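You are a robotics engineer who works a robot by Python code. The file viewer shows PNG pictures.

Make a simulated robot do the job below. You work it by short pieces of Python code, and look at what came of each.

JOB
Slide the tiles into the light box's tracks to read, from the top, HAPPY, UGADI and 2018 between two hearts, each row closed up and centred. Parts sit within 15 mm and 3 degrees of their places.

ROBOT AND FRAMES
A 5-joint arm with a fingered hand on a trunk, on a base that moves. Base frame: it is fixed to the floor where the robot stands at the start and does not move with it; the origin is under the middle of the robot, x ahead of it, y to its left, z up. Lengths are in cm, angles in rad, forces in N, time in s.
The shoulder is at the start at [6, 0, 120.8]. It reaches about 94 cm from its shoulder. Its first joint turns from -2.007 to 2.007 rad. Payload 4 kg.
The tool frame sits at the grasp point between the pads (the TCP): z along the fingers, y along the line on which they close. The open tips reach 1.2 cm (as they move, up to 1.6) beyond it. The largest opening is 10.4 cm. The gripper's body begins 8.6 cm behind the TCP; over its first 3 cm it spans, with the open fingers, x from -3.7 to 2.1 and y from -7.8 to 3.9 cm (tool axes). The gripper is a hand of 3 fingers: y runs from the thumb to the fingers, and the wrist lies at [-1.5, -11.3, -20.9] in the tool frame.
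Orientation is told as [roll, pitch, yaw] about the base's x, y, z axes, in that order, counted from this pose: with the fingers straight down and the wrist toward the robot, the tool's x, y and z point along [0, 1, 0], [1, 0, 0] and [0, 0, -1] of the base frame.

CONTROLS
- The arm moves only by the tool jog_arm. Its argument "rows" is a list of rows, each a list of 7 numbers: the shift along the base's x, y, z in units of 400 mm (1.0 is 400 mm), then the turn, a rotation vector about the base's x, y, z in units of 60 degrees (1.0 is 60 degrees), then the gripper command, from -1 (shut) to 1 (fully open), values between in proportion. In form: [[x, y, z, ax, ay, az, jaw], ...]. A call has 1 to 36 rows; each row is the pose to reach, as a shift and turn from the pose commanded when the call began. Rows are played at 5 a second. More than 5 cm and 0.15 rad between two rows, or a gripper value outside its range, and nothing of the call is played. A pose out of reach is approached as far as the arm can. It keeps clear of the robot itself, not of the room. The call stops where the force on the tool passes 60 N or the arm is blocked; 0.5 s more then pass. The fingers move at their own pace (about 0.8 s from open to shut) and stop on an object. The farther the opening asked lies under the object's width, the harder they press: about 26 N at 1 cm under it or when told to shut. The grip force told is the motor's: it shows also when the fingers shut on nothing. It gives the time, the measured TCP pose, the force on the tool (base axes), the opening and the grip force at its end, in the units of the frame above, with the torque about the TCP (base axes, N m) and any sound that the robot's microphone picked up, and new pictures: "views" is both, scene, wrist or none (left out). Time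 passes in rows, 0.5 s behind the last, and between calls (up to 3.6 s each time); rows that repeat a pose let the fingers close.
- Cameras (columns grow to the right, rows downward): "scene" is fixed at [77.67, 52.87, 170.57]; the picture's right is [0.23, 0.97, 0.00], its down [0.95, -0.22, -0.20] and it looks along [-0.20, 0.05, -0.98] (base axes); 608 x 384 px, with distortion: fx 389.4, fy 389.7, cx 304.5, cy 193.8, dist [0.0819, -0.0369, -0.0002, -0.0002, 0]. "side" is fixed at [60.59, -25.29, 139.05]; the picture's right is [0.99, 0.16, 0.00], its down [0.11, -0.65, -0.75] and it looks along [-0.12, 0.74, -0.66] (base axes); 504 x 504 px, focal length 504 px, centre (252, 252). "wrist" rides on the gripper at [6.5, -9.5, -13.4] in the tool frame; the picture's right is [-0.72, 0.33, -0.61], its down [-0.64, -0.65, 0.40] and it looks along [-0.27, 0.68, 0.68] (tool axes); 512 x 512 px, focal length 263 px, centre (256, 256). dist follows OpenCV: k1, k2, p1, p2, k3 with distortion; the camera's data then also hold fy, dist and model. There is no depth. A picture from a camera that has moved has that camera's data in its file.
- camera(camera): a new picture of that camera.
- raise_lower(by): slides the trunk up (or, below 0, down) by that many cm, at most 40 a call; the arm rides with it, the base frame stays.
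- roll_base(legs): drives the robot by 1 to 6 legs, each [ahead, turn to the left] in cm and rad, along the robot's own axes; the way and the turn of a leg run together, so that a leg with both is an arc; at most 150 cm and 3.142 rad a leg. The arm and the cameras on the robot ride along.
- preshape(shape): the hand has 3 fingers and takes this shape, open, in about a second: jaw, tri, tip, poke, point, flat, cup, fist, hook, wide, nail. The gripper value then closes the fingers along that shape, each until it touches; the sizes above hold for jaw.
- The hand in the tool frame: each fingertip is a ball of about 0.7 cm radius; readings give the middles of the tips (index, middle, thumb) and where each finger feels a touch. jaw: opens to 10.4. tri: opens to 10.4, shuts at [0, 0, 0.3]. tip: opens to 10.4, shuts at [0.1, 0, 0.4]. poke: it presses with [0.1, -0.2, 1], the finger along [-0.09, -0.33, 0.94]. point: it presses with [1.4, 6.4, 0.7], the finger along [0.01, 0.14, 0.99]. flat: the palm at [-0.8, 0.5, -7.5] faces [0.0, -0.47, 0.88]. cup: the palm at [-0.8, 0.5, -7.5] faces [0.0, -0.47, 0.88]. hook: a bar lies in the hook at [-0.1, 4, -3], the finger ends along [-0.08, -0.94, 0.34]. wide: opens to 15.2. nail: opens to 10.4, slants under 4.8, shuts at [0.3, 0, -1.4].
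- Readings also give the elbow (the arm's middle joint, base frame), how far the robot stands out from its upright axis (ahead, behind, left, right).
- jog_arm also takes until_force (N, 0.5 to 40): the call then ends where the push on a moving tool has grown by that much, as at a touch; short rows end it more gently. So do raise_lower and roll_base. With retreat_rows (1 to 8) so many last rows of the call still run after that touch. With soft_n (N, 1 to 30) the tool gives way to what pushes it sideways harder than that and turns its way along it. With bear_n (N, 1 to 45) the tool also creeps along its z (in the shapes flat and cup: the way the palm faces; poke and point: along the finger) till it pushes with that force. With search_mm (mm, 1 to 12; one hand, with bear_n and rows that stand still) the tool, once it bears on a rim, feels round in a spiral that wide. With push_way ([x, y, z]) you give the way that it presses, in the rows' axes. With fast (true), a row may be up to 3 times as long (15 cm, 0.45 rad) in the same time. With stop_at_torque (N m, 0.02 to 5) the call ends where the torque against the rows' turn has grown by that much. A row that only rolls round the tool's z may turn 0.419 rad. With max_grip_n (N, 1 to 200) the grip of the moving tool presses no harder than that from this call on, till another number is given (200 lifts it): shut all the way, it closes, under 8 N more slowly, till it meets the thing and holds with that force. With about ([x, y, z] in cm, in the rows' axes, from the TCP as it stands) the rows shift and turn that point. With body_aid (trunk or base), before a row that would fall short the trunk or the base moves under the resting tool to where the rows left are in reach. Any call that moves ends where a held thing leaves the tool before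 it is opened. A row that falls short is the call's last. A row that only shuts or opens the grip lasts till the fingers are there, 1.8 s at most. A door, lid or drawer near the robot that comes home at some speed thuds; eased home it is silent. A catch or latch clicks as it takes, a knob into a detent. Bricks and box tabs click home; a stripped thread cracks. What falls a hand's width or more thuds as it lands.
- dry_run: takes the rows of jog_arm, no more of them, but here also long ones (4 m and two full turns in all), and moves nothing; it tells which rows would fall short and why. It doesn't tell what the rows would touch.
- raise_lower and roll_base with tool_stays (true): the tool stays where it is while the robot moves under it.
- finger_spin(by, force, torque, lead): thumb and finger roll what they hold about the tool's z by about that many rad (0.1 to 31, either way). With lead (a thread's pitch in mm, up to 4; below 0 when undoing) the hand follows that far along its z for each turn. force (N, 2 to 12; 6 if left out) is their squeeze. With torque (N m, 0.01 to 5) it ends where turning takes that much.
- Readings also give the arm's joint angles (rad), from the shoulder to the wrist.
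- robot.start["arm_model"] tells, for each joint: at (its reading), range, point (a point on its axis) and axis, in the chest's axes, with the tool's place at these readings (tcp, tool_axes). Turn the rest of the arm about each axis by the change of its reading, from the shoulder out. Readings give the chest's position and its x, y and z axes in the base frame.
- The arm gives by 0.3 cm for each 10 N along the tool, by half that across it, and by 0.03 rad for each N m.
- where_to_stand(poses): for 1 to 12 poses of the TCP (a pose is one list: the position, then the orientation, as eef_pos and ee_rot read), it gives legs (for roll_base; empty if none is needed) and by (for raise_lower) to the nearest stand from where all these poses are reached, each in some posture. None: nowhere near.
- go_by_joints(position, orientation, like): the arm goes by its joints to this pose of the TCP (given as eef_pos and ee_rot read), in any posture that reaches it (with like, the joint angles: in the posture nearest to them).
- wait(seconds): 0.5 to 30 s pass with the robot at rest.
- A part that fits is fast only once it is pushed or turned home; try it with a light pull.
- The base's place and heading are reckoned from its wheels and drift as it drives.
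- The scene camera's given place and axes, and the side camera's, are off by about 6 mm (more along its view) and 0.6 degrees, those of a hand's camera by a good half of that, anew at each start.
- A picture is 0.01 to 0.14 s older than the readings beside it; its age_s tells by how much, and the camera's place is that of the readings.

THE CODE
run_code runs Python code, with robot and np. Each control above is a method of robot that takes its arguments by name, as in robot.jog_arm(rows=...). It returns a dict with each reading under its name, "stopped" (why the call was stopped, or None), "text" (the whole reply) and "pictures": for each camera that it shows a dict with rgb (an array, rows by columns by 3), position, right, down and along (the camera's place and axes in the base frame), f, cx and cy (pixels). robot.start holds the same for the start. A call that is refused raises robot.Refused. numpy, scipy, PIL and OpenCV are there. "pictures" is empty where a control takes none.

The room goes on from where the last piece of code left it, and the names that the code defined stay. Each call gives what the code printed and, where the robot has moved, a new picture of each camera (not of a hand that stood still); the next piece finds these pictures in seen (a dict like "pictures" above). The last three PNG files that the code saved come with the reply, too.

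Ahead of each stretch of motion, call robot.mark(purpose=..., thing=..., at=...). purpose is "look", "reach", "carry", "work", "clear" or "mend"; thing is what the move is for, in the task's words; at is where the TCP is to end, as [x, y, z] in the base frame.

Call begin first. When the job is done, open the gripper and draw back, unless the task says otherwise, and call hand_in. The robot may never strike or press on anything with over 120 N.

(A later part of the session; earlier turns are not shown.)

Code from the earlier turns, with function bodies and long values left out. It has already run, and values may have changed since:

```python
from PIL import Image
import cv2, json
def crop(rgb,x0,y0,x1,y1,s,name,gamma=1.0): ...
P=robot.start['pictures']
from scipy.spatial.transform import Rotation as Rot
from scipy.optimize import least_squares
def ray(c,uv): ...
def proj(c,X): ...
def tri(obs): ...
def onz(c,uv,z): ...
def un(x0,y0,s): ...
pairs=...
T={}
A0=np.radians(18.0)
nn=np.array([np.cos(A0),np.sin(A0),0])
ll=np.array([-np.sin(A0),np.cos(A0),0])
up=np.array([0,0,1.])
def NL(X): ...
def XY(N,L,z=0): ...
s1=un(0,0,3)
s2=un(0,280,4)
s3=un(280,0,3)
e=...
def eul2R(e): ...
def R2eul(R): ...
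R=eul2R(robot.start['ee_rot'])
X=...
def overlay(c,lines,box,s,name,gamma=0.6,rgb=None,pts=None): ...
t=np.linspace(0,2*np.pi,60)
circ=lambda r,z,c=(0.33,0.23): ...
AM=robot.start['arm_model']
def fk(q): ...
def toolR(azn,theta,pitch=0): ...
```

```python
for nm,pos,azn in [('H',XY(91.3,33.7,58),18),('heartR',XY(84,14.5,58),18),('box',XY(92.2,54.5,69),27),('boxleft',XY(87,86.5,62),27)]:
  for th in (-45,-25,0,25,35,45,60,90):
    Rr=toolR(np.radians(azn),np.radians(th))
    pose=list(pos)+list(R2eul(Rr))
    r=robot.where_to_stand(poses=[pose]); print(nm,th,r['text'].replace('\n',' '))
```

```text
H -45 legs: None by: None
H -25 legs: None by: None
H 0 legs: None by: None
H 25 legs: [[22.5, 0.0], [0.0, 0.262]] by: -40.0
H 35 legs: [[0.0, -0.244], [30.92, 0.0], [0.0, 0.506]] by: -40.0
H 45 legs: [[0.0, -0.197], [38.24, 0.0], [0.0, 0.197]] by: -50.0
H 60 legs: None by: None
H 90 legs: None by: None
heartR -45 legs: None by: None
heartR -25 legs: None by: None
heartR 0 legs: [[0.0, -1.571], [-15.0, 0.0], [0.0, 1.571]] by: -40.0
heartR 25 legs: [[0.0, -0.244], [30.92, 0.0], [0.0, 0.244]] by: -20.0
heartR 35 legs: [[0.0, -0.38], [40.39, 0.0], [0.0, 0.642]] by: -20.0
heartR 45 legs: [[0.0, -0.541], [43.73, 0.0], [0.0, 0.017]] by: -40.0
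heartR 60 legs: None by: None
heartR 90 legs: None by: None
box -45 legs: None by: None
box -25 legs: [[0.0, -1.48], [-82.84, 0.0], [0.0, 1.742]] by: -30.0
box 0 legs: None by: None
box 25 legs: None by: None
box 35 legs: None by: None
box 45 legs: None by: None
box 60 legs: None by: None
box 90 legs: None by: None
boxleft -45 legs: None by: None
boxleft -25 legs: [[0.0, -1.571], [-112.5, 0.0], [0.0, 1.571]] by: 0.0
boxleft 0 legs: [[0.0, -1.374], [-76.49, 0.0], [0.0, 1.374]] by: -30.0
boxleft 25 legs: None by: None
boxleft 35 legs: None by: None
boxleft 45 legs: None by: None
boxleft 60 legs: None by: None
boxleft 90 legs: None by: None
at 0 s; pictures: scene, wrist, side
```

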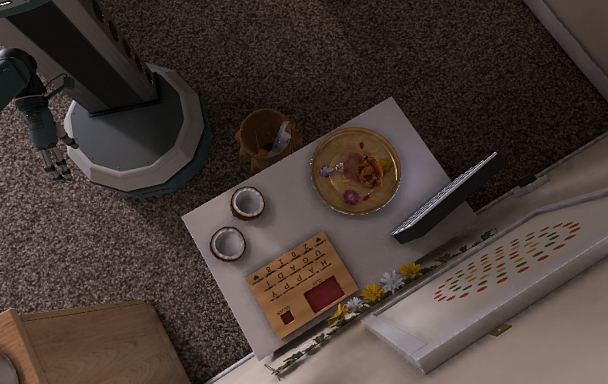

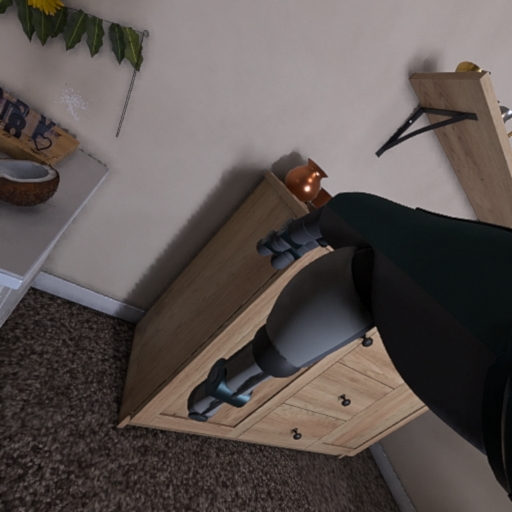

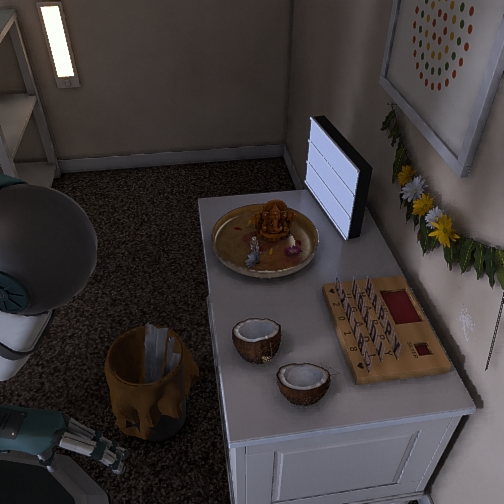

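```python
Rt0=Rot.from_matrix(np.array(AM['tool_axes']).T).as_matrix()
r_t=Rt0.T@np.array(AM['axis'][6]); r_t/=np.linalg.norm(r_t)
w_t=Rt0.T@(np.array(AM['point'][5])-np.array(AM['tcp']))
print(r_t,w_t, Rt0.T@(np.array(AM['point'][6])-np.array(AM['tcp'])))
def clear(Bn):
    N,L=Bn
    dc=np.hypot(max(53.9-N,0),max(3.5-L,0)); dd=np.hypot(max(64.3-N,0),max(L+29,0)); db=np.hypot(N-35.7,L-41.7)-11
    return np.array([dc,dd,db])-28.6
for th in (18,21,24,27,30,33,36,40,45):
  for wd in (66.5,68):
    R_=toolR(np.radians(27),np.radians(th)); p=XY(92.1,54.8,63); W=p+R_@w_t; r=R_@r_t
    az=np.arctan2(r[1],r[0]); d=np.array([np.cos(az),np.sin(az),0]); S=W-wd*d; B=S-6*d
    mm=[]
    for tl in [(84,37),(91.3,35),(84,15.7),(91.3,18)]:
        R2=toolR(np.radians(18.3),np.radians(th)); W2=XY(*tl,58)+R2@w_t; r2=R2@r_t
        mm.append(np.degrees(np.arctan2(r2[1],r2[0])-np.arctan2(*(W2-S)[1::-1])))
    print(th,wd,'az',round(np.degrees(az),1),'B',B[:2],NL(B)[:2],'clear',clear(NL(B)[:2]),'mismatch',np.round(mm,1))
```

```text
[-0.     0.602  0.799] [ -1.501 -11.347 -20.926] [ -1.509  -7.136 -15.339]
18 66.5 az 49.3 B [16.853 13.431] [20.178  7.565] clear [ 5.122 28.704 -2.102] mismatch [ 1.4  5.9 26.1 23.3]
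18 68 az 49.3 B [15.875 12.293] [18.897  6.786] clear [ 6.403 29.211 -0.853] mismatch [ 1.1  5.6 25.1 22.5]
21 66.5 az 52.4 B [20.389 10.029] [22.49   3.237] clear [ 2.811 24.195  1.068] mismatch [ 0.4  5.5 25.6 23.1]
21 68 az 52.4 B [19.474  8.84 ] [21.253  2.389] clear [ 4.066 24.676  2.282] mismatch [ 0.2  5.1 24.6 22.3]
24 66.5 az 55.4 B [23.824  6.974] [24.813 -0.73 ] clear [ 0.793 19.964  4.204] mismatch [-0.6  4.9 24.9 22.8]
24 68 az 55.4 B [22.971  5.739] [23.621 -1.64 ] clear [ 2.113 20.424  5.392] mismatch [-0.8  4.6 23.8 22. ]
27 66.5 az 58.1 B [27.123  4.241] [27.106 -4.348] clear [-0.681 16.022  7.243] mismatch [-1.6  4.4 24.  22.4]
27 68 az 58.1 B [26.33   2.968] [25.959 -5.314] clear [ 0.699 16.468  8.412] mismatch [-1.8  4.  22.9 21.6]
30 66.5 az 60.6 B [30.262  1.804] [29.338 -7.636] clear [-1.632 12.373 10.144] mismatch [-2.6  3.8 23.  22. ]
30 68 az 60.6 B [29.524  0.498] [28.233 -8.65 ] clear [-0.203 12.812 11.301] mismatch [-2.7  3.5 21.9 21.1]
33 66.5 az 62.9 B [33.222 -0.367] [ 31.483 -10.615] clear [-2.109  9.017 12.884] mismatch [-3.5  3.2 21.9 21.4]
33 68 az 62.9 B [32.538 -1.701] [ 30.419 -11.673] clear [-0.644  9.454 14.033] mismatch [-3.7  2.9 20.8 20.5]
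36 66.5 az 65.0 B [35.995 -2.298] [ 33.523 -13.309] clear [-2.185  5.947 15.452] mismatch [-4.4  2.7 20.8 20.8]
36 68 az 65.0 B [35.36  -3.657] [ 32.499 -14.405] clear [-0.697  6.39  16.596] mismatch [-4.5  2.3 19.7 19.9]
40 66.5 az 67.5 B [39.394 -4.547] [ 36.06  -16.498] clear [-1.801  2.283 18.599] mismatch [-5.5  1.9 19.2 19.9]
40 68 az 67.5 B [38.819 -5.933] [ 35.086 -17.638] clear [-0.302  2.746 19.741] mismatch [-5.6  1.6 18.1 19. ]
45 66.5 az 70.2 B [43.167 -6.908] [ 38.919 -19.91 ] clear [-0.808 -1.641 22.094] mismatch [-6.8  1.  17.1 18.7]
45 68 az 70.2 B [42.658 -8.319] [ 38.    -21.094] clear [ 0.687 -1.137 23.237] mismatch [-6.8  0.7 16.  17.8]
at 0 s; pictures: none, as the robot has not moved
```

```python
LOG=[]
def show(r):
    global last
    last=r; LOG.append({k:v for k,v in r.items() if k!='pictures'})
    print('t',r['time'],'stop',r['stopped'],'pos',r['eef_pos'],'NL',NL(r['eef_pos']),'rot',r['ee_rot'],'F',r['force'],'T',r['torque'],'open',r['opening'],r['finger_force'],'q',r['joint angles'],'base',r['robot x, y, heading'],'chest',r['chest position'])
    extra={k:v for k,v in r.items() if k not in('time','stopped','eef_pos','ee_rot','force','torque','opening','finger_force','joint angles','robot x, y, heading','chest position','text','pictures','chest axes','elbow','stands out','trunk travel left (down, up)','shape')}
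    print('   ',extra)
    return r
robot.mark(purpose='reach',thing='tile H',at=[float(v) for v in XY(91.3,33,58)])
r=show(robot.roll_base(legs=[[7.1,0.0],[16.16,0.9425]]))
print(r['text'])
```

```text
t 3.6 stop None pos [39.38, 36.57, 74.67] NL [48.753 22.611 74.67 ] rot [0.047, -0.492, 0.935] F [0.4, -0.2, -1.1] T [0.01, 0.02, 0.0] open 10.34 0.1 q [-0.03, 1.682, 0.0, 2.33, 0.0, -2.009, 0.045] base [21.04, 7.35, 0.948] chest [21.34, 6.97, 120.84]
    {'fingertips': [[0.56, 5.84, 0.31], [-1.1, 5.87, 0.4], [-0.09, -5.86, 0.25]]}
time: 3.6
eef_pos: [39.38, 36.57, 74.67]
ee_rot: [0.047, -0.492, 0.935]
force: [0.4, -0.2, -1.1]
torque: [0.01, 0.02, 0.0]
opening: 10.34
finger_force: 0.1
shape: jaw
fingertips: [[0.56, 5.84, 0.31], [-1.1, 5.87, 0.4], [-0.09, -5.86, 0.25]]
joint angles: [-0.03, 1.682, 0.0, 2.33, 0.0, -2.009, 0.045]
elbow: [43.36, 39.35, 113.35]
trunk travel left (down, up): [-72.1, 26.9]
robot x, y, heading: [21.04, 7.35, 0.948]
stands out: [46.5, 28.6, 32.6, 32.6]
chest position: [21.34, 6.97, 120.84]
chest axes: [[0.5848, 0.8112, -0.0003], [-0.8112, 0.5848, -0.0001], [0.0001, 0.0003, 1.0]]
at 4 s; pictures: scene, wrist, side
```

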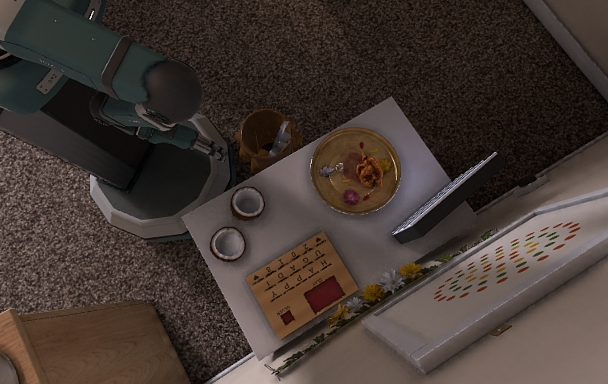

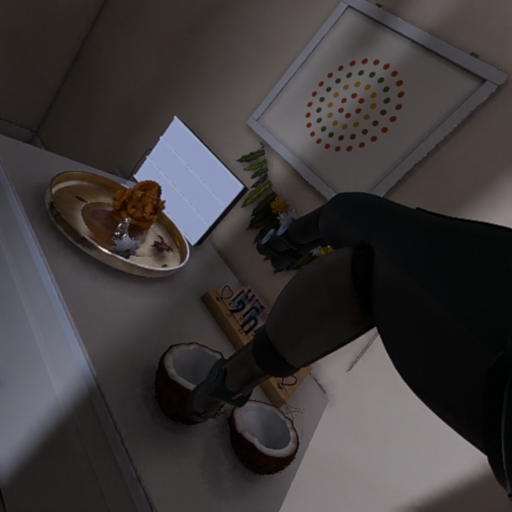

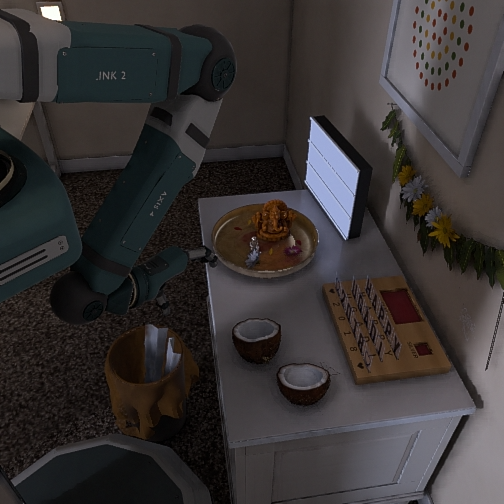

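```python
PICS=[]
def keep(tag,r=None,cams=None):
    src=seen if cams is None else cams
    rr=last if r is None else r
    d={'tag':tag,'cams':{k:dict(v) for k,v in src.items()},'pos':np.array(rr['eef_pos']),'rot':np.array(rr['ee_rot']),'q':np.array(rr['joint angles']),'tips':np.array(rr['fingertips'])}
    PICS.append(d); return d
keep('start',robot.start,robot.start['pictures']); keep('stand')
IDX=[0,1,3,5,6]
def q7(x): q=np.zeros(7); q[IDX]=x; return q
CH={}
def set_chest(r):
    Rc=Rot.from_matrix(np.array(r['chest axes']).T).as_matrix()
    p,R=fk(r['joint angles']); CH['R']=Rc; CH['p']=np.array(r['eef_pos'])-Rc@p
    return CH['p'], np.degrees(Rot.from_matrix(eul2R(r['ee_rot'])@(Rc@R).T).as_rotvec())
def FK(x,dz=0):
    p,R=fk(q7(x)); return CH['p']+CH['R']@p+dz*up, CH['R']@R
def tpar(R):
    y=R[:,1]; az=np.arctan2(y[1],y[0]); pitch=np.arcsin(y[2]); l=np.array([-np.sin(az),np.cos(az),0])
    return az,np.arcsin(np.clip(R[:,2]@l,-1,1)),pitch
def IK(p,theta,pitch,x0=None,dz=0):
    if x0 is None: x0=np.array([0,1.0,1.2,-0.3,0.4])
    def f(x):
        pp,R=FK(x,dz); az,th,pi=tpar(R)
        return np.r_[pp-p,30*(th-theta),30*(pi-pitch)]
    s=least_squares(f,x0,bounds=([-1.95,-0.31,0.23,-2.02,-3],[1.95,2.7,2.56,2.02,3]))
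    return s.x,np.linalg.norm(s.fun)
print(set_chest(last))
x0=np.array(last['joint angles'])[IDX]
print(np.degrees(tpar(eul2R(last['ee_rot']))))
def ease(n):
    u=np.arange(1,n+1)/n; return (1-np.cos(np.pi*u))/2
def mkrows(poses,p0,R0,jaws):
    return [list(map(float,np.r_[(p-p0)/40,Rot.from_matrix(R@R0.T).as_rotvec()/np.radians(60),j])) for (p,R),j in zip(poses,jaws)]
def line(p0,a0,p1,a1,n,x0):
    out=[];x=x0
    for u in ease(n):
        x,e=IK(p0+(p1-p0)*u,*(np.array(a0)+(np.array(a1)-np.array(a0))*u),x0=x)
        assert e<0.02,(u,e,x)
        out.append(FK(x))
    return out,x
p0=np.array(last['eef_pos']);R0=eul2R(last['ee_rot'])
TH=np.radians(22.5)
poses,x1=line(p0,tpar(R0)[1:],XY(86,32,70),(TH,0),16,x0)
print(x1,np.degrees(tpar(poses[-1][1])))
rows=mkrows(poses,p0,R0,[1]*len(poses))
print(robot.dry_run(rows=rows)['text'])
for dz in (-34,-37,-40):
  for z in (57,64,71):
    x,e=IK(XY(92.1,55,z),TH,0,dz=dz);print(dz,z,x,round(e,3),np.degrees(tpar(FK(x,dz)[1])))
```

```text
(array([ 21.267,   7.157, 120.868]), array([ 0.033,  0.013, -0.005]))
[53.572  2.693 28.19 ]
[ 0.234  1.477  1.287 -0.363  0.603] [13.898 22.5    0.   ]
every row is in reach
fingertips at the last pose, as now bent (base frame): [[77.4, 59.0, 69.9], [77.8, 57.5, 69.2], [66.2, 55.6, 69.8]]
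-34 57 [0.002 1.476 0.501 0.423 0.603] 0.0 [27.147 22.5    0.   ]
-34 64 [0.002 1.309 0.629 0.462 0.603] 0.0 [27.147 22.5   -0.   ]
-34 71 [0.002 1.202 0.638 0.56  0.603] 0.0 [27.147 22.5    0.   ]
-37 57 [0.002 1.395 0.576 0.43  0.603] 0.0 [27.147 22.5   -0.   ]
-37 64 [0.002 1.257 0.645 0.498 0.603] 0.0 [27.147 22.5   -0.   ]
-37 71 [0.002 1.172 0.611 0.617 0.603] 0.0 [27.147 22.5    0.   ]
-40 57 [0.002 1.329 0.62  0.452 0.603] 0.0 [27.147 22.5    0.   ]
-40 64 [0.002 1.215 0.643 0.543 0.603] 0.0 [27.147 22.5    0.   ]
-40 71 [0.002 1.155 0.561 0.685 0.603] 0.0 [27.147 22.5    0.   ]
at 4 s; pictures: scene, wrist, side
```

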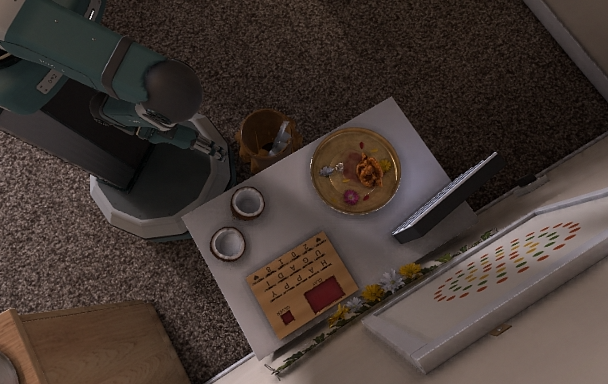

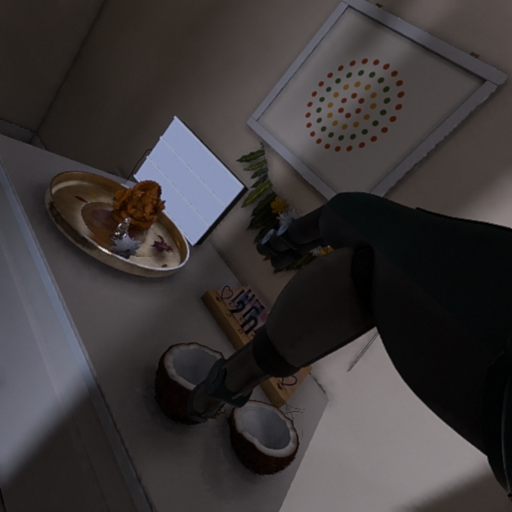

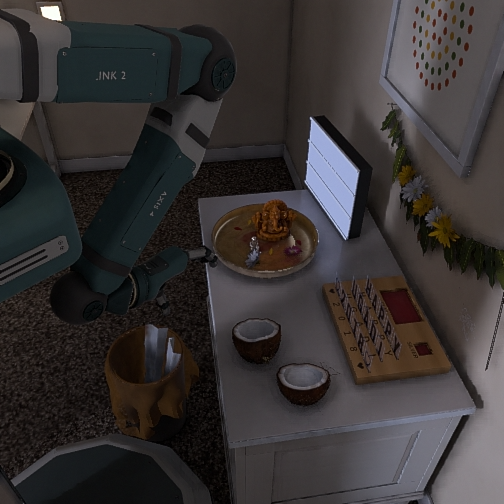

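```python
JW=lambda o: float(np.clip(o/5.2-1,-1,1))
r=show(robot.preshape(shape='tip'))
p0=np.array(last['eef_pos']);R0=eul2R(last['ee_rot']); set_chest(last)
x0=np.array(last['joint angles'])[IDX]
poses,x1=line(p0,tpar(R0)[1:],XY(83,31,71),(TH,0),14,x0)
rows=mkrows(poses,p0,R0,np.linspace(0.9,JW(2.0),len(poses)))
r=show(robot.jog_arm(rows=rows))
print(poses[-1][0],R2eul(poses[-1][1]),x1)
```

```text
t 4.5 stop None pos [39.34, 36.54, 74.68] NL [48.706 22.595 74.68 ] rot [0.048, -0.492, 0.936] F [0.6, -0.4, -1.0] T [-0.01, 0.03, 0.02] open 9.78 0.1 q [-0.03, 1.682, 0.0, 2.33, 0.0, -2.009, 0.045] base [21.04, 7.34, 0.948] chest [21.31, 6.94, 120.84]
    {'fingertips': [[0.01, 5.84, 0.17], [-0.89, -0.27, -4.36], [-0.09, -5.86, 0.25]]}
t 8.2 stop None pos [69.41, 54.96, 70.97] NL [82.996 30.821 70.97 ] rot [0.394, -0.001, 0.246] F [-0.2, -0.4, 0.0] T [-0.01, 0.01, -0.01] open 2.35 0.2 q [0.23, 1.407, 0.0, 1.45, 0.0, -0.457, 0.604] base [21.04, 7.34, 0.948] chest [21.32, 6.93, 120.84]
    {'fingertips': [[0.02, 1.61, 0.39], [-0.98, -0.42, -4.73], [0.08, -1.84, 0.31]], "joints allow a turn about the tool's z of": [0.0, 0.0]}
[69.358 55.131 71.   ] [ 0.393 -0.     0.247] [ 0.23   1.406  1.451 -0.457  0.603]
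at 8 s; pictures: scene, wrist, side
```

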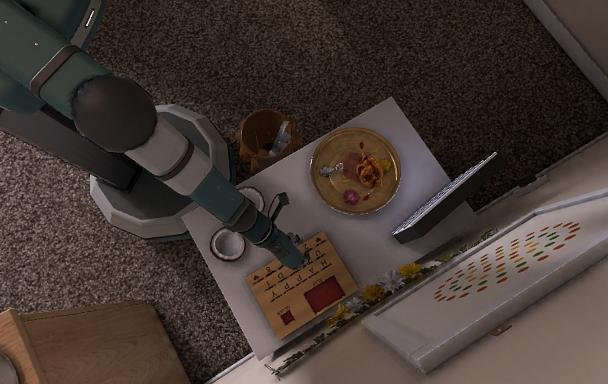

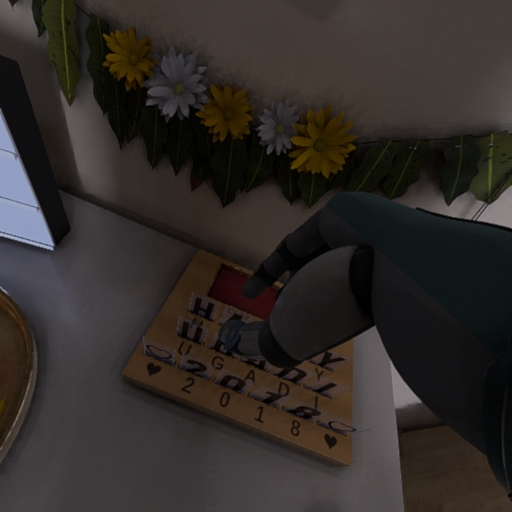

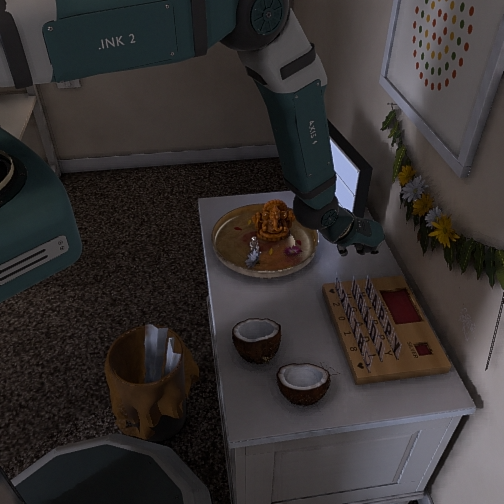

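```python
keep('hover1')
W=seen['wrist']; print({k:v for k,v in W.items() if k!='rgb'})
crop(W['rgb'],110,240,380,480,4.5,'a.png',0.55)
crop(W['rgb'],0,40,110,270,5,'b.png',0.7)
crop(seen['side']['rgb'],280,180,420,300,7,'c.png',0.6)
```

```text
{'position': array([60.08, 53.58, 85.77]), 'right': array([ 0.536, -0.793,  0.29 ]), 'down': array([-0.527, -0.583, -0.618]), 'along': array([ 0.659,  0.179, -0.731]), 'f': 262.8, 'cx': 256.0, 'cy': 256.0, 'age_s': 0.039}
at 8 s; pictures: a.png, b.png, c.png
```

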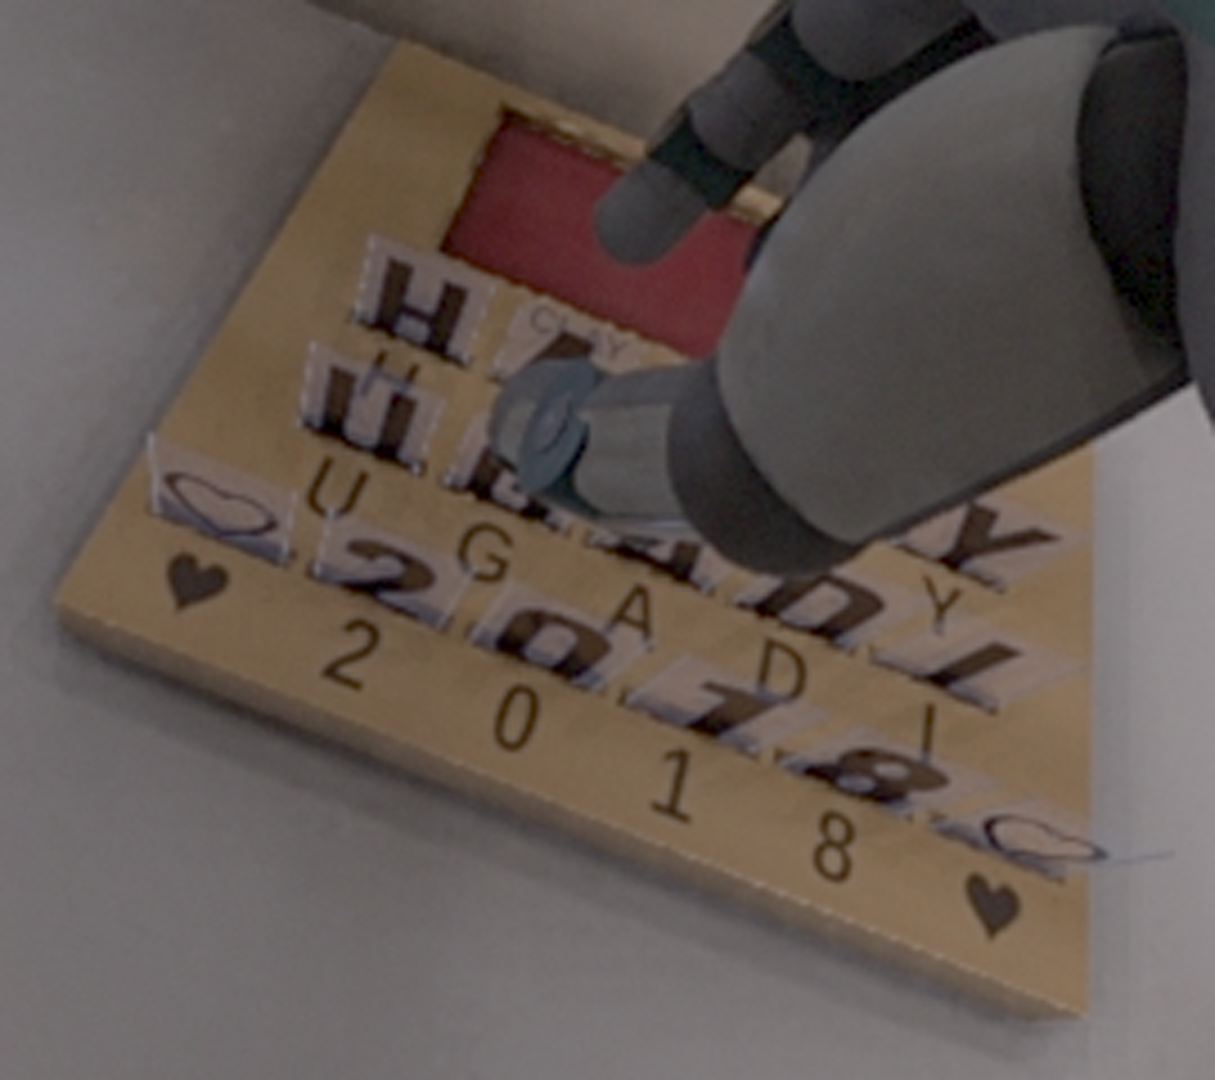

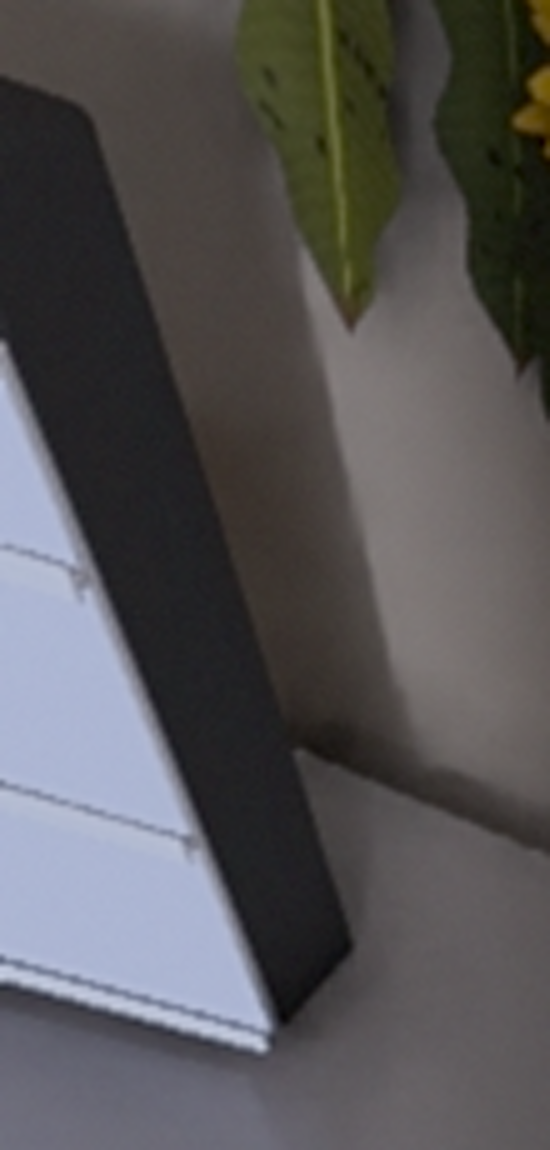

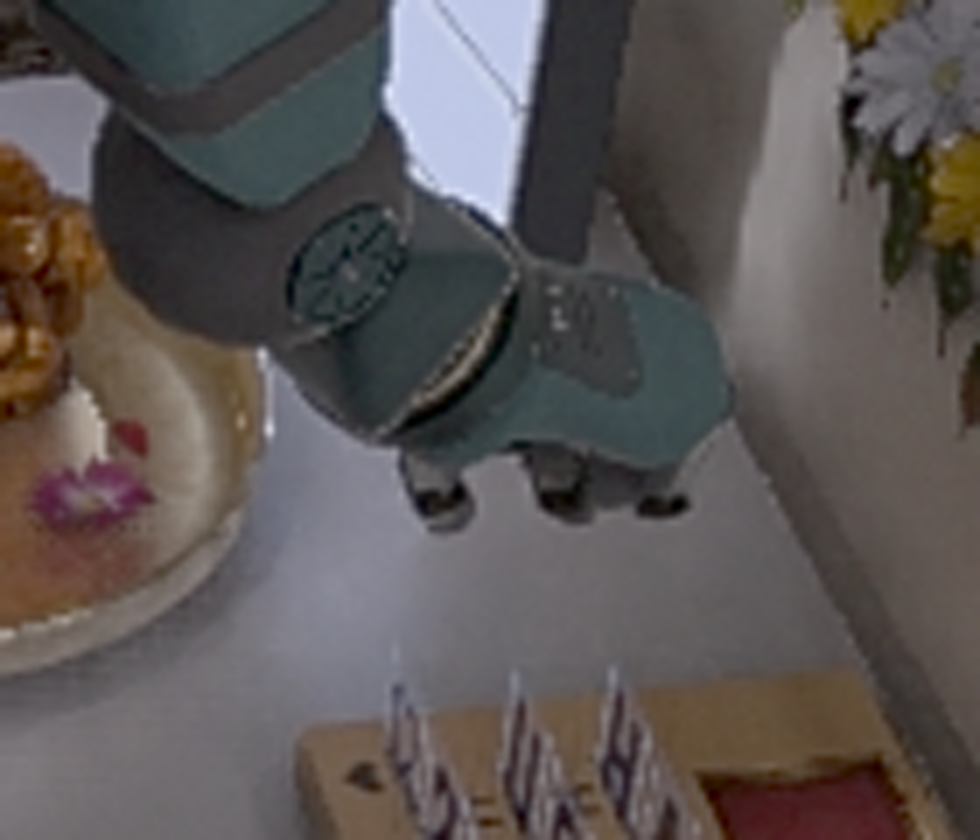

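```python
r=show(robot.raise_lower(by=-38,tool_stays=True))
print(r['text']); print(set_chest(last))
```

```text
t 14.4 stop None pos [69.47, 55.21, 71.01] NL [83.131 31.04  71.01 ] rot [0.392, -0.001, 0.246] F [-0.1, -0.6, 0.0] T [0.0, 0.01, -0.01] open 1.99 0.0 q [0.23, 0.489, 0.0, 1.836, 0.0, 0.075, 0.604] base [21.04, 7.34, 0.948] chest [21.35, 7.01, 83.18]
    {'fingertips': [[0.0, 1.65, 0.47], [-0.98, -0.42, -4.73], [0.06, -1.75, 0.27]]}
time: 14.4
eef_pos: [69.47, 55.21, 71.01]
ee_rot: [0.392, -0.001, 0.246]
force: [-0.1, -0.6, 0.0]
torque: [0.0, 0.01, -0.01]
opening: 1.99
finger_force: 0.0
shape: tip
fingertips: [[0.0, 1.65, 0.47], [-0.98, -0.42, -4.73], [0.06, -1.75, 0.27]]
joint angles: [0.23, 0.489, 0.0, 1.836, 0.0, 0.075, 0.604]
elbow: [39.27, 24.32, 111.48]
trunk travel left (down, up): [-34.1, 64.9]
robot x, y, heading: [21.04, 7.34, 0.948]
stands out: [70.4, 28.6, 32.6, 32.6]
chest position: [21.35, 7.01, 83.18]
chest axes: [[0.5847, 0.8112, -0.0001], [-0.8112, 0.5847, 0.0], [0.0, 0.0001, 1.0]]
(array([21.295,  7.173, 83.107]), array([-0.082, -0.073,  0.033]))
at 14 s; pictures: scene, wrist, side
```

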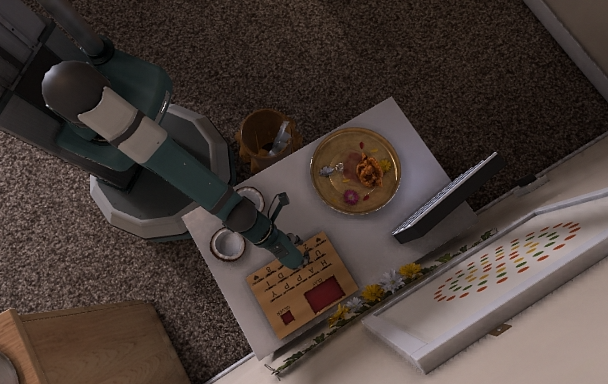

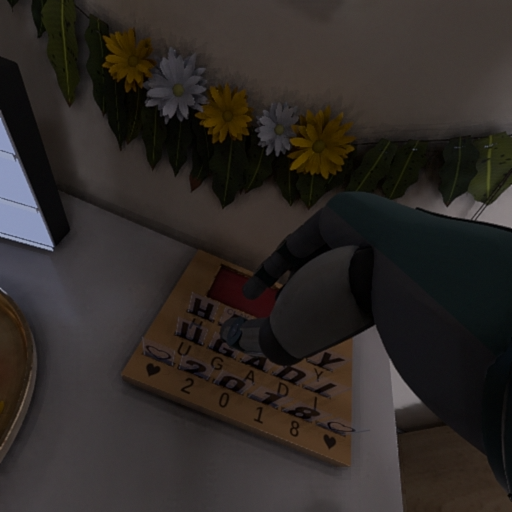

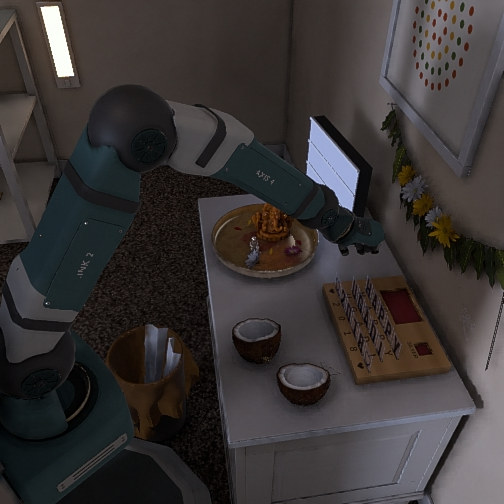

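```python
def snap(tag,n=6,cams=('wrist',)):
    out={}
    for c in cams:
        acc=[]
        for i in range(n):
            rr=robot.camera(camera=c); acc.append(rr['pictures'][c]['rgb'].astype(np.float32))
        d=dict(rr['pictures'][c]); d['rgb']=np.mean(acc,0); d['sd']=float(np.std(acc,0).mean()); out[c]=d
    return keep(tag,cams=out)
d=snap('hover2',6,('wrist','side','scene')); print([(k,v['sd']) for k,v in d['cams'].items()])
rr=robot.camera(camera='wrist'); print(rr.keys(), rr['text'])
W1=PICS[2]['cams']['wrist']; sw=un(110,240,4.5); sw2=un(0,40,5)
for nm,a,b,c in [('bFL',sw(55,600),*pairs['bFL']),('bFR',sw(1088,1015),*pairs['bFR']),('bBL',sw(408,38),*pairs['bBL']),('heartL',sw(196,580),*pairs['heartL']),('heartR',sw(992,903),*pairs['heartR']),('8',sw(835,848),*pairs['8']),('2',sw(352,655),*pairs['2']),('BNB',sw2(352,945),*pairs['BNB']),('BNF',sw2(268,1048),*pairs['BNF'])]:
    X,e=tri([(W1,a),(P['scene'],b),(P['side'],c)]);print(nm,NL(X),np.round(e,2),NL(onz(W1,a,54 if nm[0]!='B' else 51.5)))
def onplane(c,uv,p,n):
    o,d=ray(c,uv); return o+d*((p-o)@n)/(d@n)
for nm,bl,br,tl,tr in [('H',(357,315),(466,366),(372,237),(497,283)),('U',(305,425),(418,470),(314,343),(446,390)),('heart',(157,512),(287,562),(152,435),(294,490))]:
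    a=onz(W1,sw(*bl),54);b=onz(W1,sw(*br),54)
    print(nm,NL(a),NL(b),NL(onplane(W1,sw(*tl),a,nn)),NL(onplane(W1,sw(*tr),b,nn)))
crop(d['cams']['wrist']['rgb'],125,270,275,400,8,'a.png',0.55)
crop(d['cams']['side']['rgb'],315,265,415,385,9,'b.png',0.6)
```

```text
[('wrist', 2.3248560428619385), ('side', 0.6620393395423889), ('scene', 0.6634208559989929)]
dict_keys(['stopped', 'text', 'taken', 'pictures']) taken
bFL [80.608 38.88  53.607] [0.75 1.69 1.13] [80.381 39.538 54.   ]
bFR [80.714 12.247 53.172] [0.28 1.59 1.37] [80.376 13.041 54.   ]
bBL [100.522  38.95   53.67 ] [0.53 1.57 1.19] [100.211  39.414  54.   ]
heartL [82.171 36.333 53.613] [0.63 1.8  1.3 ] [81.887 36.877 54.   ]
heartR [82.245 14.878 53.196] [0.37 1.58 1.3 ] [81.855 15.692 54.   ]
8 [82.005 19.199 53.304] [0.43 1.6  1.29] [81.682 19.92  54.   ]
2 [82.004 32.133 53.372] [0.6  1.79 1.31] [81.643 32.692 54.   ]
BNB [95.982 57.452 51.644] [0.58 1.76 1.27] [95.905 58.171 51.5  ]
BNF [91.82  56.478 51.738] [0.66 1.82 1.28] [91.752 57.358 51.5  ]
H [89.895 36.455 54.   ] [89.726 32.987 54.   ] [89.895 36.517 58.311] [89.726 33.027 58.876]
U [86.378 36.298 54.   ] [86.411 33.041 54.   ] [86.378 36.438 58.76 ] [86.411 33.098 59.057]
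heart [82.977 38.534 54.   ] [83.035 35.099 54.   ] [82.977 38.553 58.828] [83.035 35.252 58.825]
at 14 s; pictures: a.png, b.png
```

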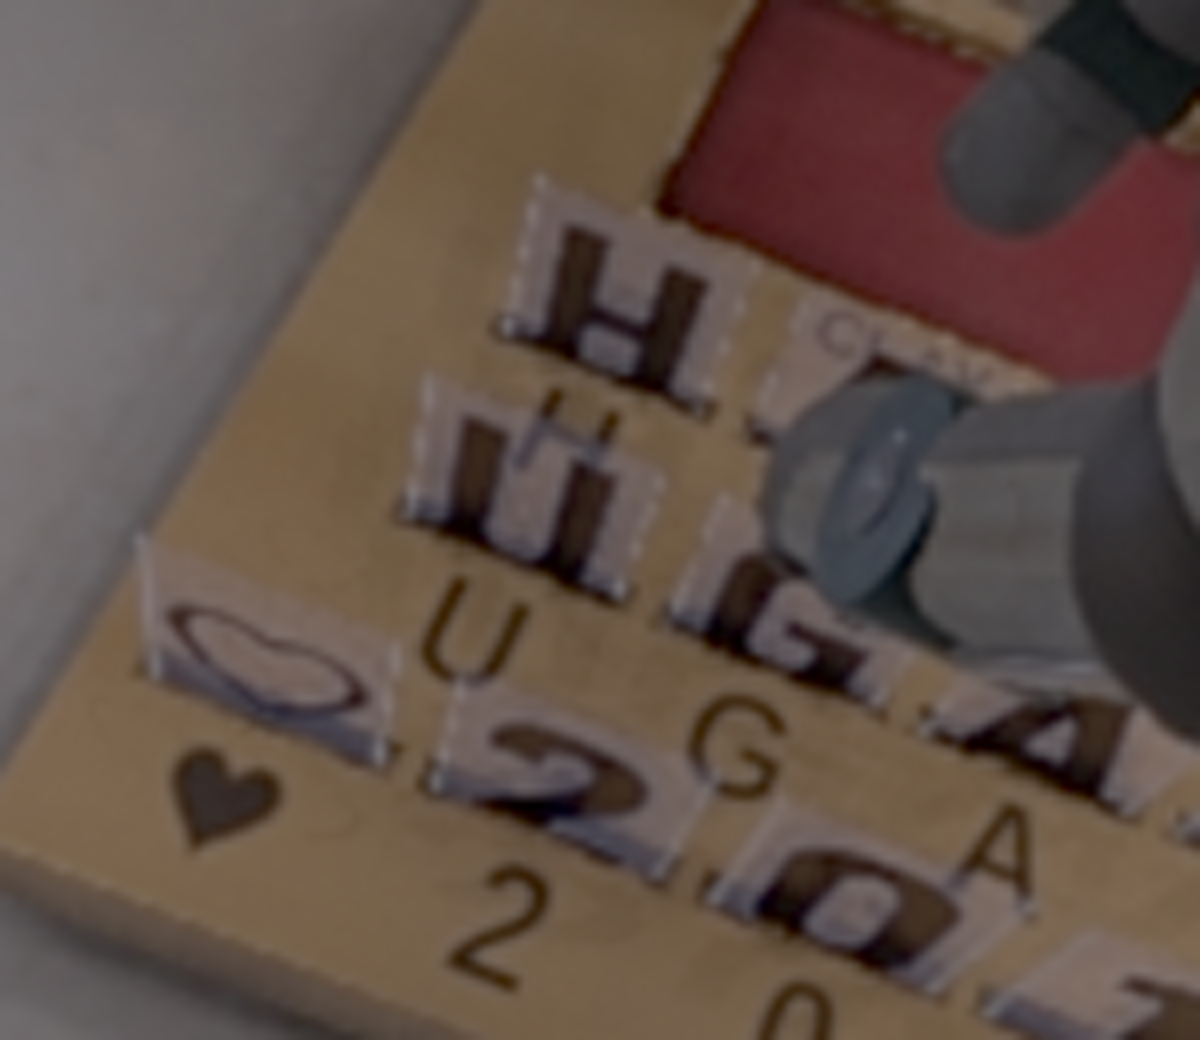

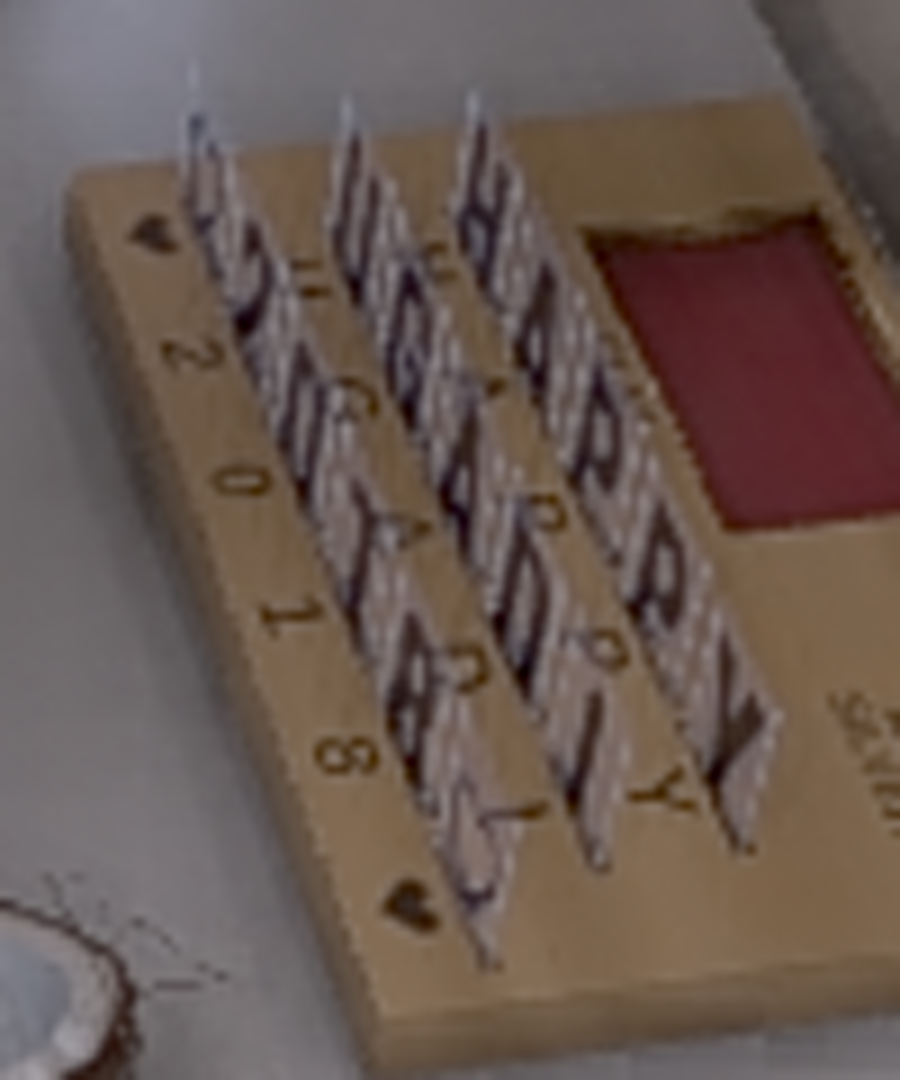

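```python
h=PICS[-1]; Rh=eul2R(h['rot']); 
tips=[h['pos']+Rh@t for t in h['tips']]
overlay(h['cams']['wrist'],[],(200,180,400,400),5,'a.png',0.5,pts=tips)
overlay(h['cams']['side'],[],(320,200,400,270),12,'b.png',0.5,pts=tips)
overlay(h['cams']['scene'],[],(255,205,335,285),12,'c.png',0.5,pts=tips)
Wc=h['cams']['wrist']
CM_p=Rh.T@(Wc['position']-h['pos']); CM_R=Rh.T@np.stack([Wc['right'],Wc['down'],Wc['along']],1); print(CM_p,CM_R.T)
for hh in PICS:
    Rr=eul2R(hh['rot']);Wc=hh['cams']['wrist'];print(Rr.T@(Wc['position']-hh['pos']),(Rr.T@np.stack([Wc['right'],Wc['down'],Wc['along']],1)).T.ravel())
```

```text
[  6.313  -9.504 -13.361] [[-0.72   0.325 -0.613]
 [-0.64  -0.653  0.406]
 [-0.268  0.685  0.678]]
[  6.463  -9.573 -13.357] [-0.719  0.325 -0.614 -0.641 -0.652  0.405 -0.269  0.685  0.677]
[  6.396  -9.709 -13.382] [-0.72   0.325 -0.613 -0.64  -0.653  0.405 -0.269  0.684  0.678]
[  6.547  -9.37  -13.316] [-0.719  0.327 -0.613 -0.64  -0.654  0.403 -0.269  0.682  0.68 ]
[  6.313  -9.504 -13.361] [-0.72   0.325 -0.613 -0.64  -0.653  0.406 -0.268  0.685  0.678]
at 14 s; pictures: a.png, b.png, c.png
```

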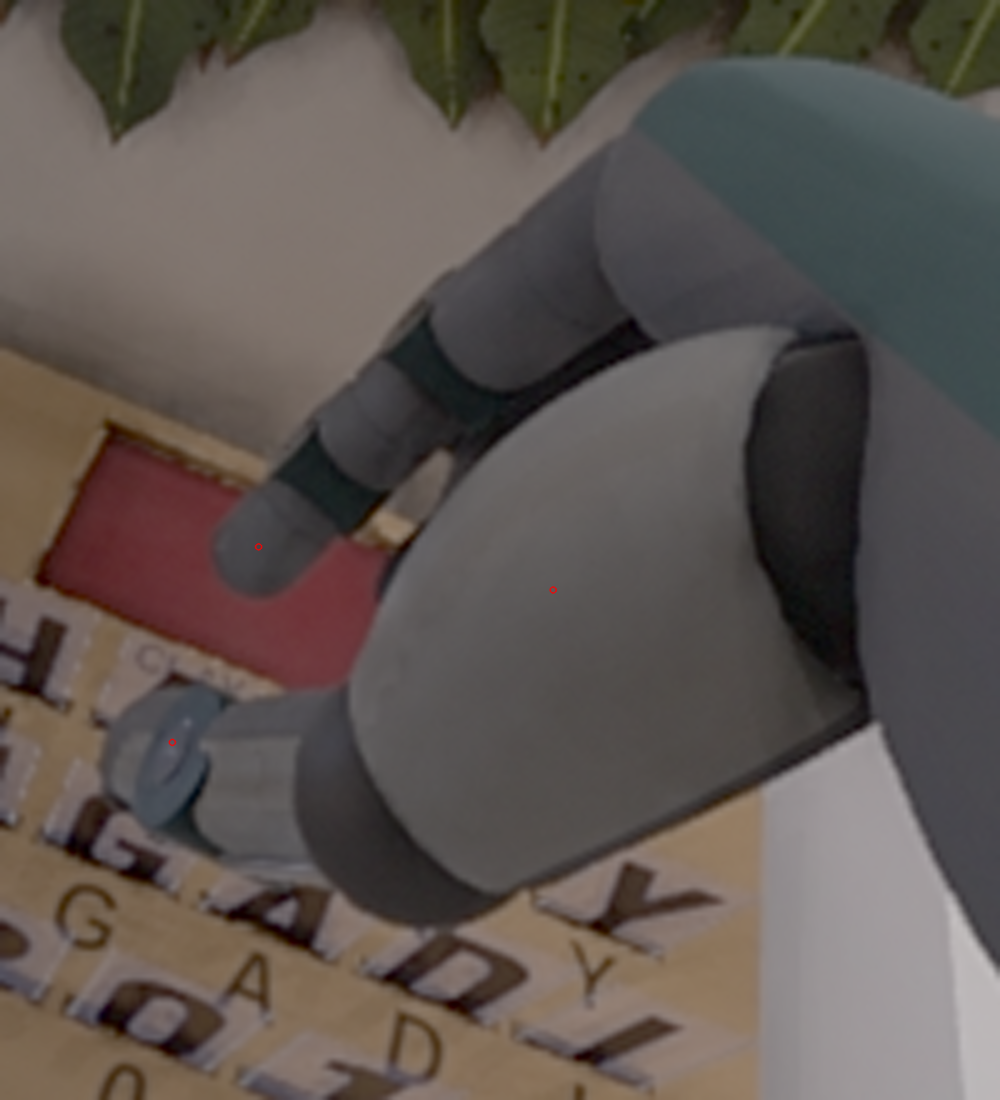

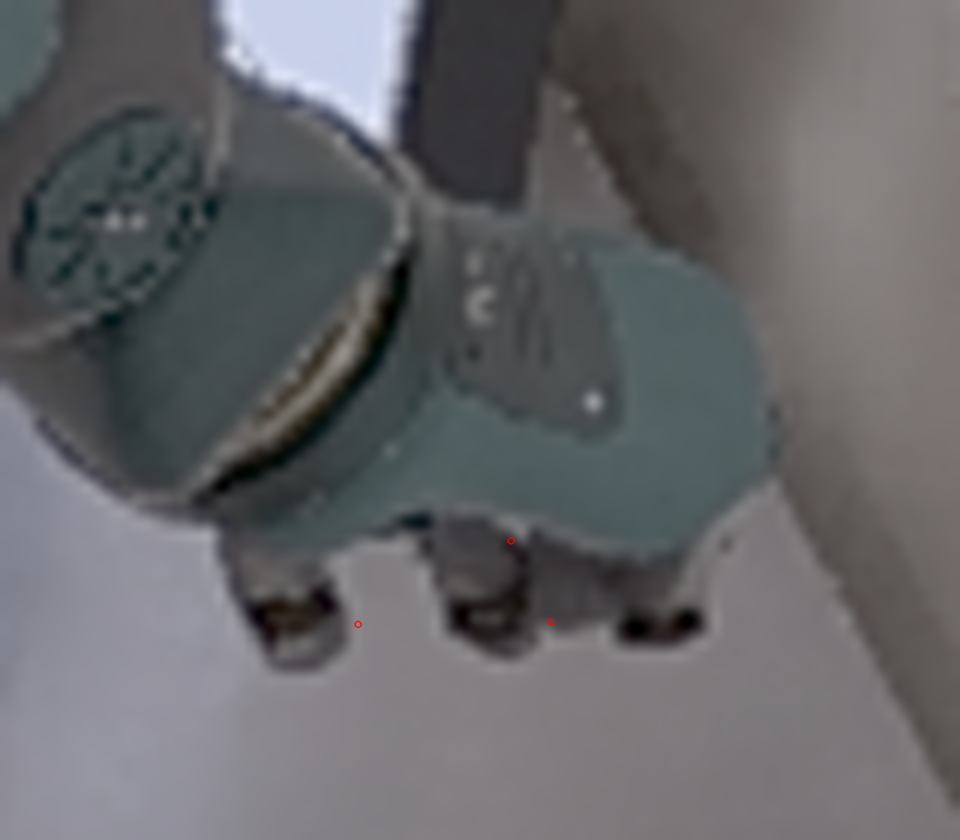

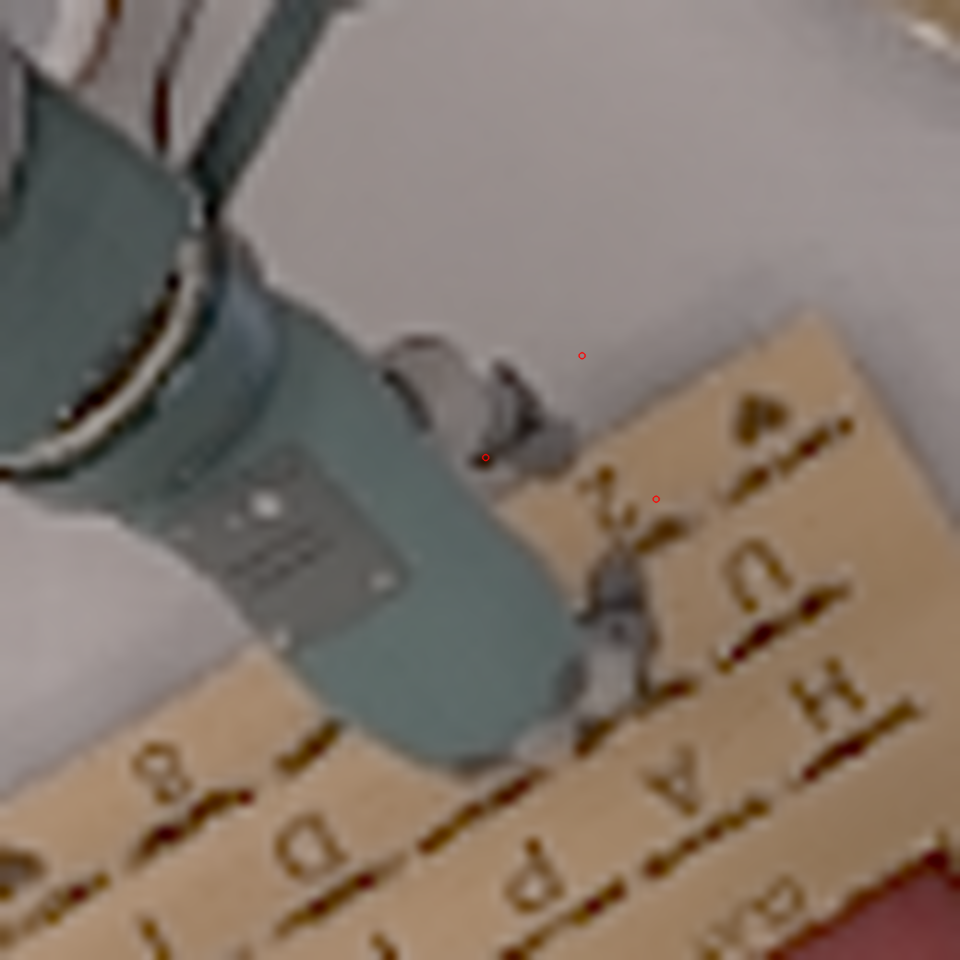

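```python
# nominal camera mount (mean of readings)
CMp=np.mean([eul2R(hh['rot']).T@(hh['cams']['wrist']['position']-hh['pos']) for hh in PICS],0)
def camR(c): return Rot.from_matrix(np.stack([c['right'],c['down'],c['along']],1)).as_matrix()
CMR=Rot.from_matrix([eul2R(hh['rot']).T@camR(hh['cams']['wrist']) for hh in PICS]).mean().as_matrix()
CMp=np.array([6.47,-9.52,-13.37])
def tool_from_cam(c):
    R=camR(c)@CMR.T; return np.array(c['position'])-R@CMp, R
def now():
    return tool_from_cam(robot.camera(camera='wrist')['pictures']['wrist'])
pc,Rc_=now(); xq=np.array(last['joint angles'])[IDX]; pf,Rf=FK(xq)
print(pc,pf,np.degrees(Rot.from_matrix(Rc_@Rf.T).as_rotvec()))
CH['p']=CH['p']+pc-pf
def cur():
    p,R=now(); az,th,pi=tpar(R); x,e=IK(p,th,pi,x0=np.array(last['joint angles'])[IDX]); return p,R,x
def go(p1,th,pi,n,jaw,via=None,hold=0,**kw):
    p,R,x=cur(); a0=tpar(R)[1:]; pf,Rf=FK(x)
    poses,x1=line(p,a0,np.array(p1),(th,pi),n,x)
    poses+= [poses[-1]]*hold
    jaws=[jaw]*len(poses) if np.isscalar(jaw) else list(jaw)
    rows=mkrows(poses,pf,Rf,jaws)
    r=show(robot.jog_arm(rows=rows,**kw))
    p2,R2=now(); print('  reached NL',NL(p2),'err',p2-poses[-1][0],'az,th,pi',np.degrees(tpar(R2)),'want az',np.degrees(tpar(poses[-1][1])[0]))
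    return r
robot.mark(purpose='reach',thing='left heart tile',at=[float(v) for v in XY(83.2,35.2,58)])
r=go(XY(83.2,35.2,62),TH,0,7,JW(1.6))
d=snap('pre_heartL',6)
crop(d['cams']['wrist']['rgb'],110,230,380,470,4.5,'a.png',0.55)
```

```text
[69.532 55.089 70.951] [69.47 55.21 71.01] [-0.016 -0.115  0.002]
t 16.2 stop None pos [68.11, 59.22, 61.93] NL [83.076 35.274 61.93 ] rot [0.394, 0.004, 0.305] F [-0.6, 0.2, -0.1] T [0.02, 0.0, 0.0] open 1.61 0.1 q [0.168, 0.71, 0.0, 1.766, 0.0, -0.073, 0.606] base [21.04, 7.34, 0.948] chest [21.34, 7.0, 83.18]
    {'fingertips': [[-0.09, 1.4, 0.32], [-0.98, -0.42, -4.73], [-0.05, -1.54, 0.29]], "joints allow a turn about the tool's z of": [0.0, 0.0]}
  reached NL [83.229 35.238 61.962] err [ 0.016  0.045 -0.038] az,th,pi [17.546 22.412 -0.189] want az 17.641302263174545
at 16 s; pictures: scene, wrist, side, a.png
```

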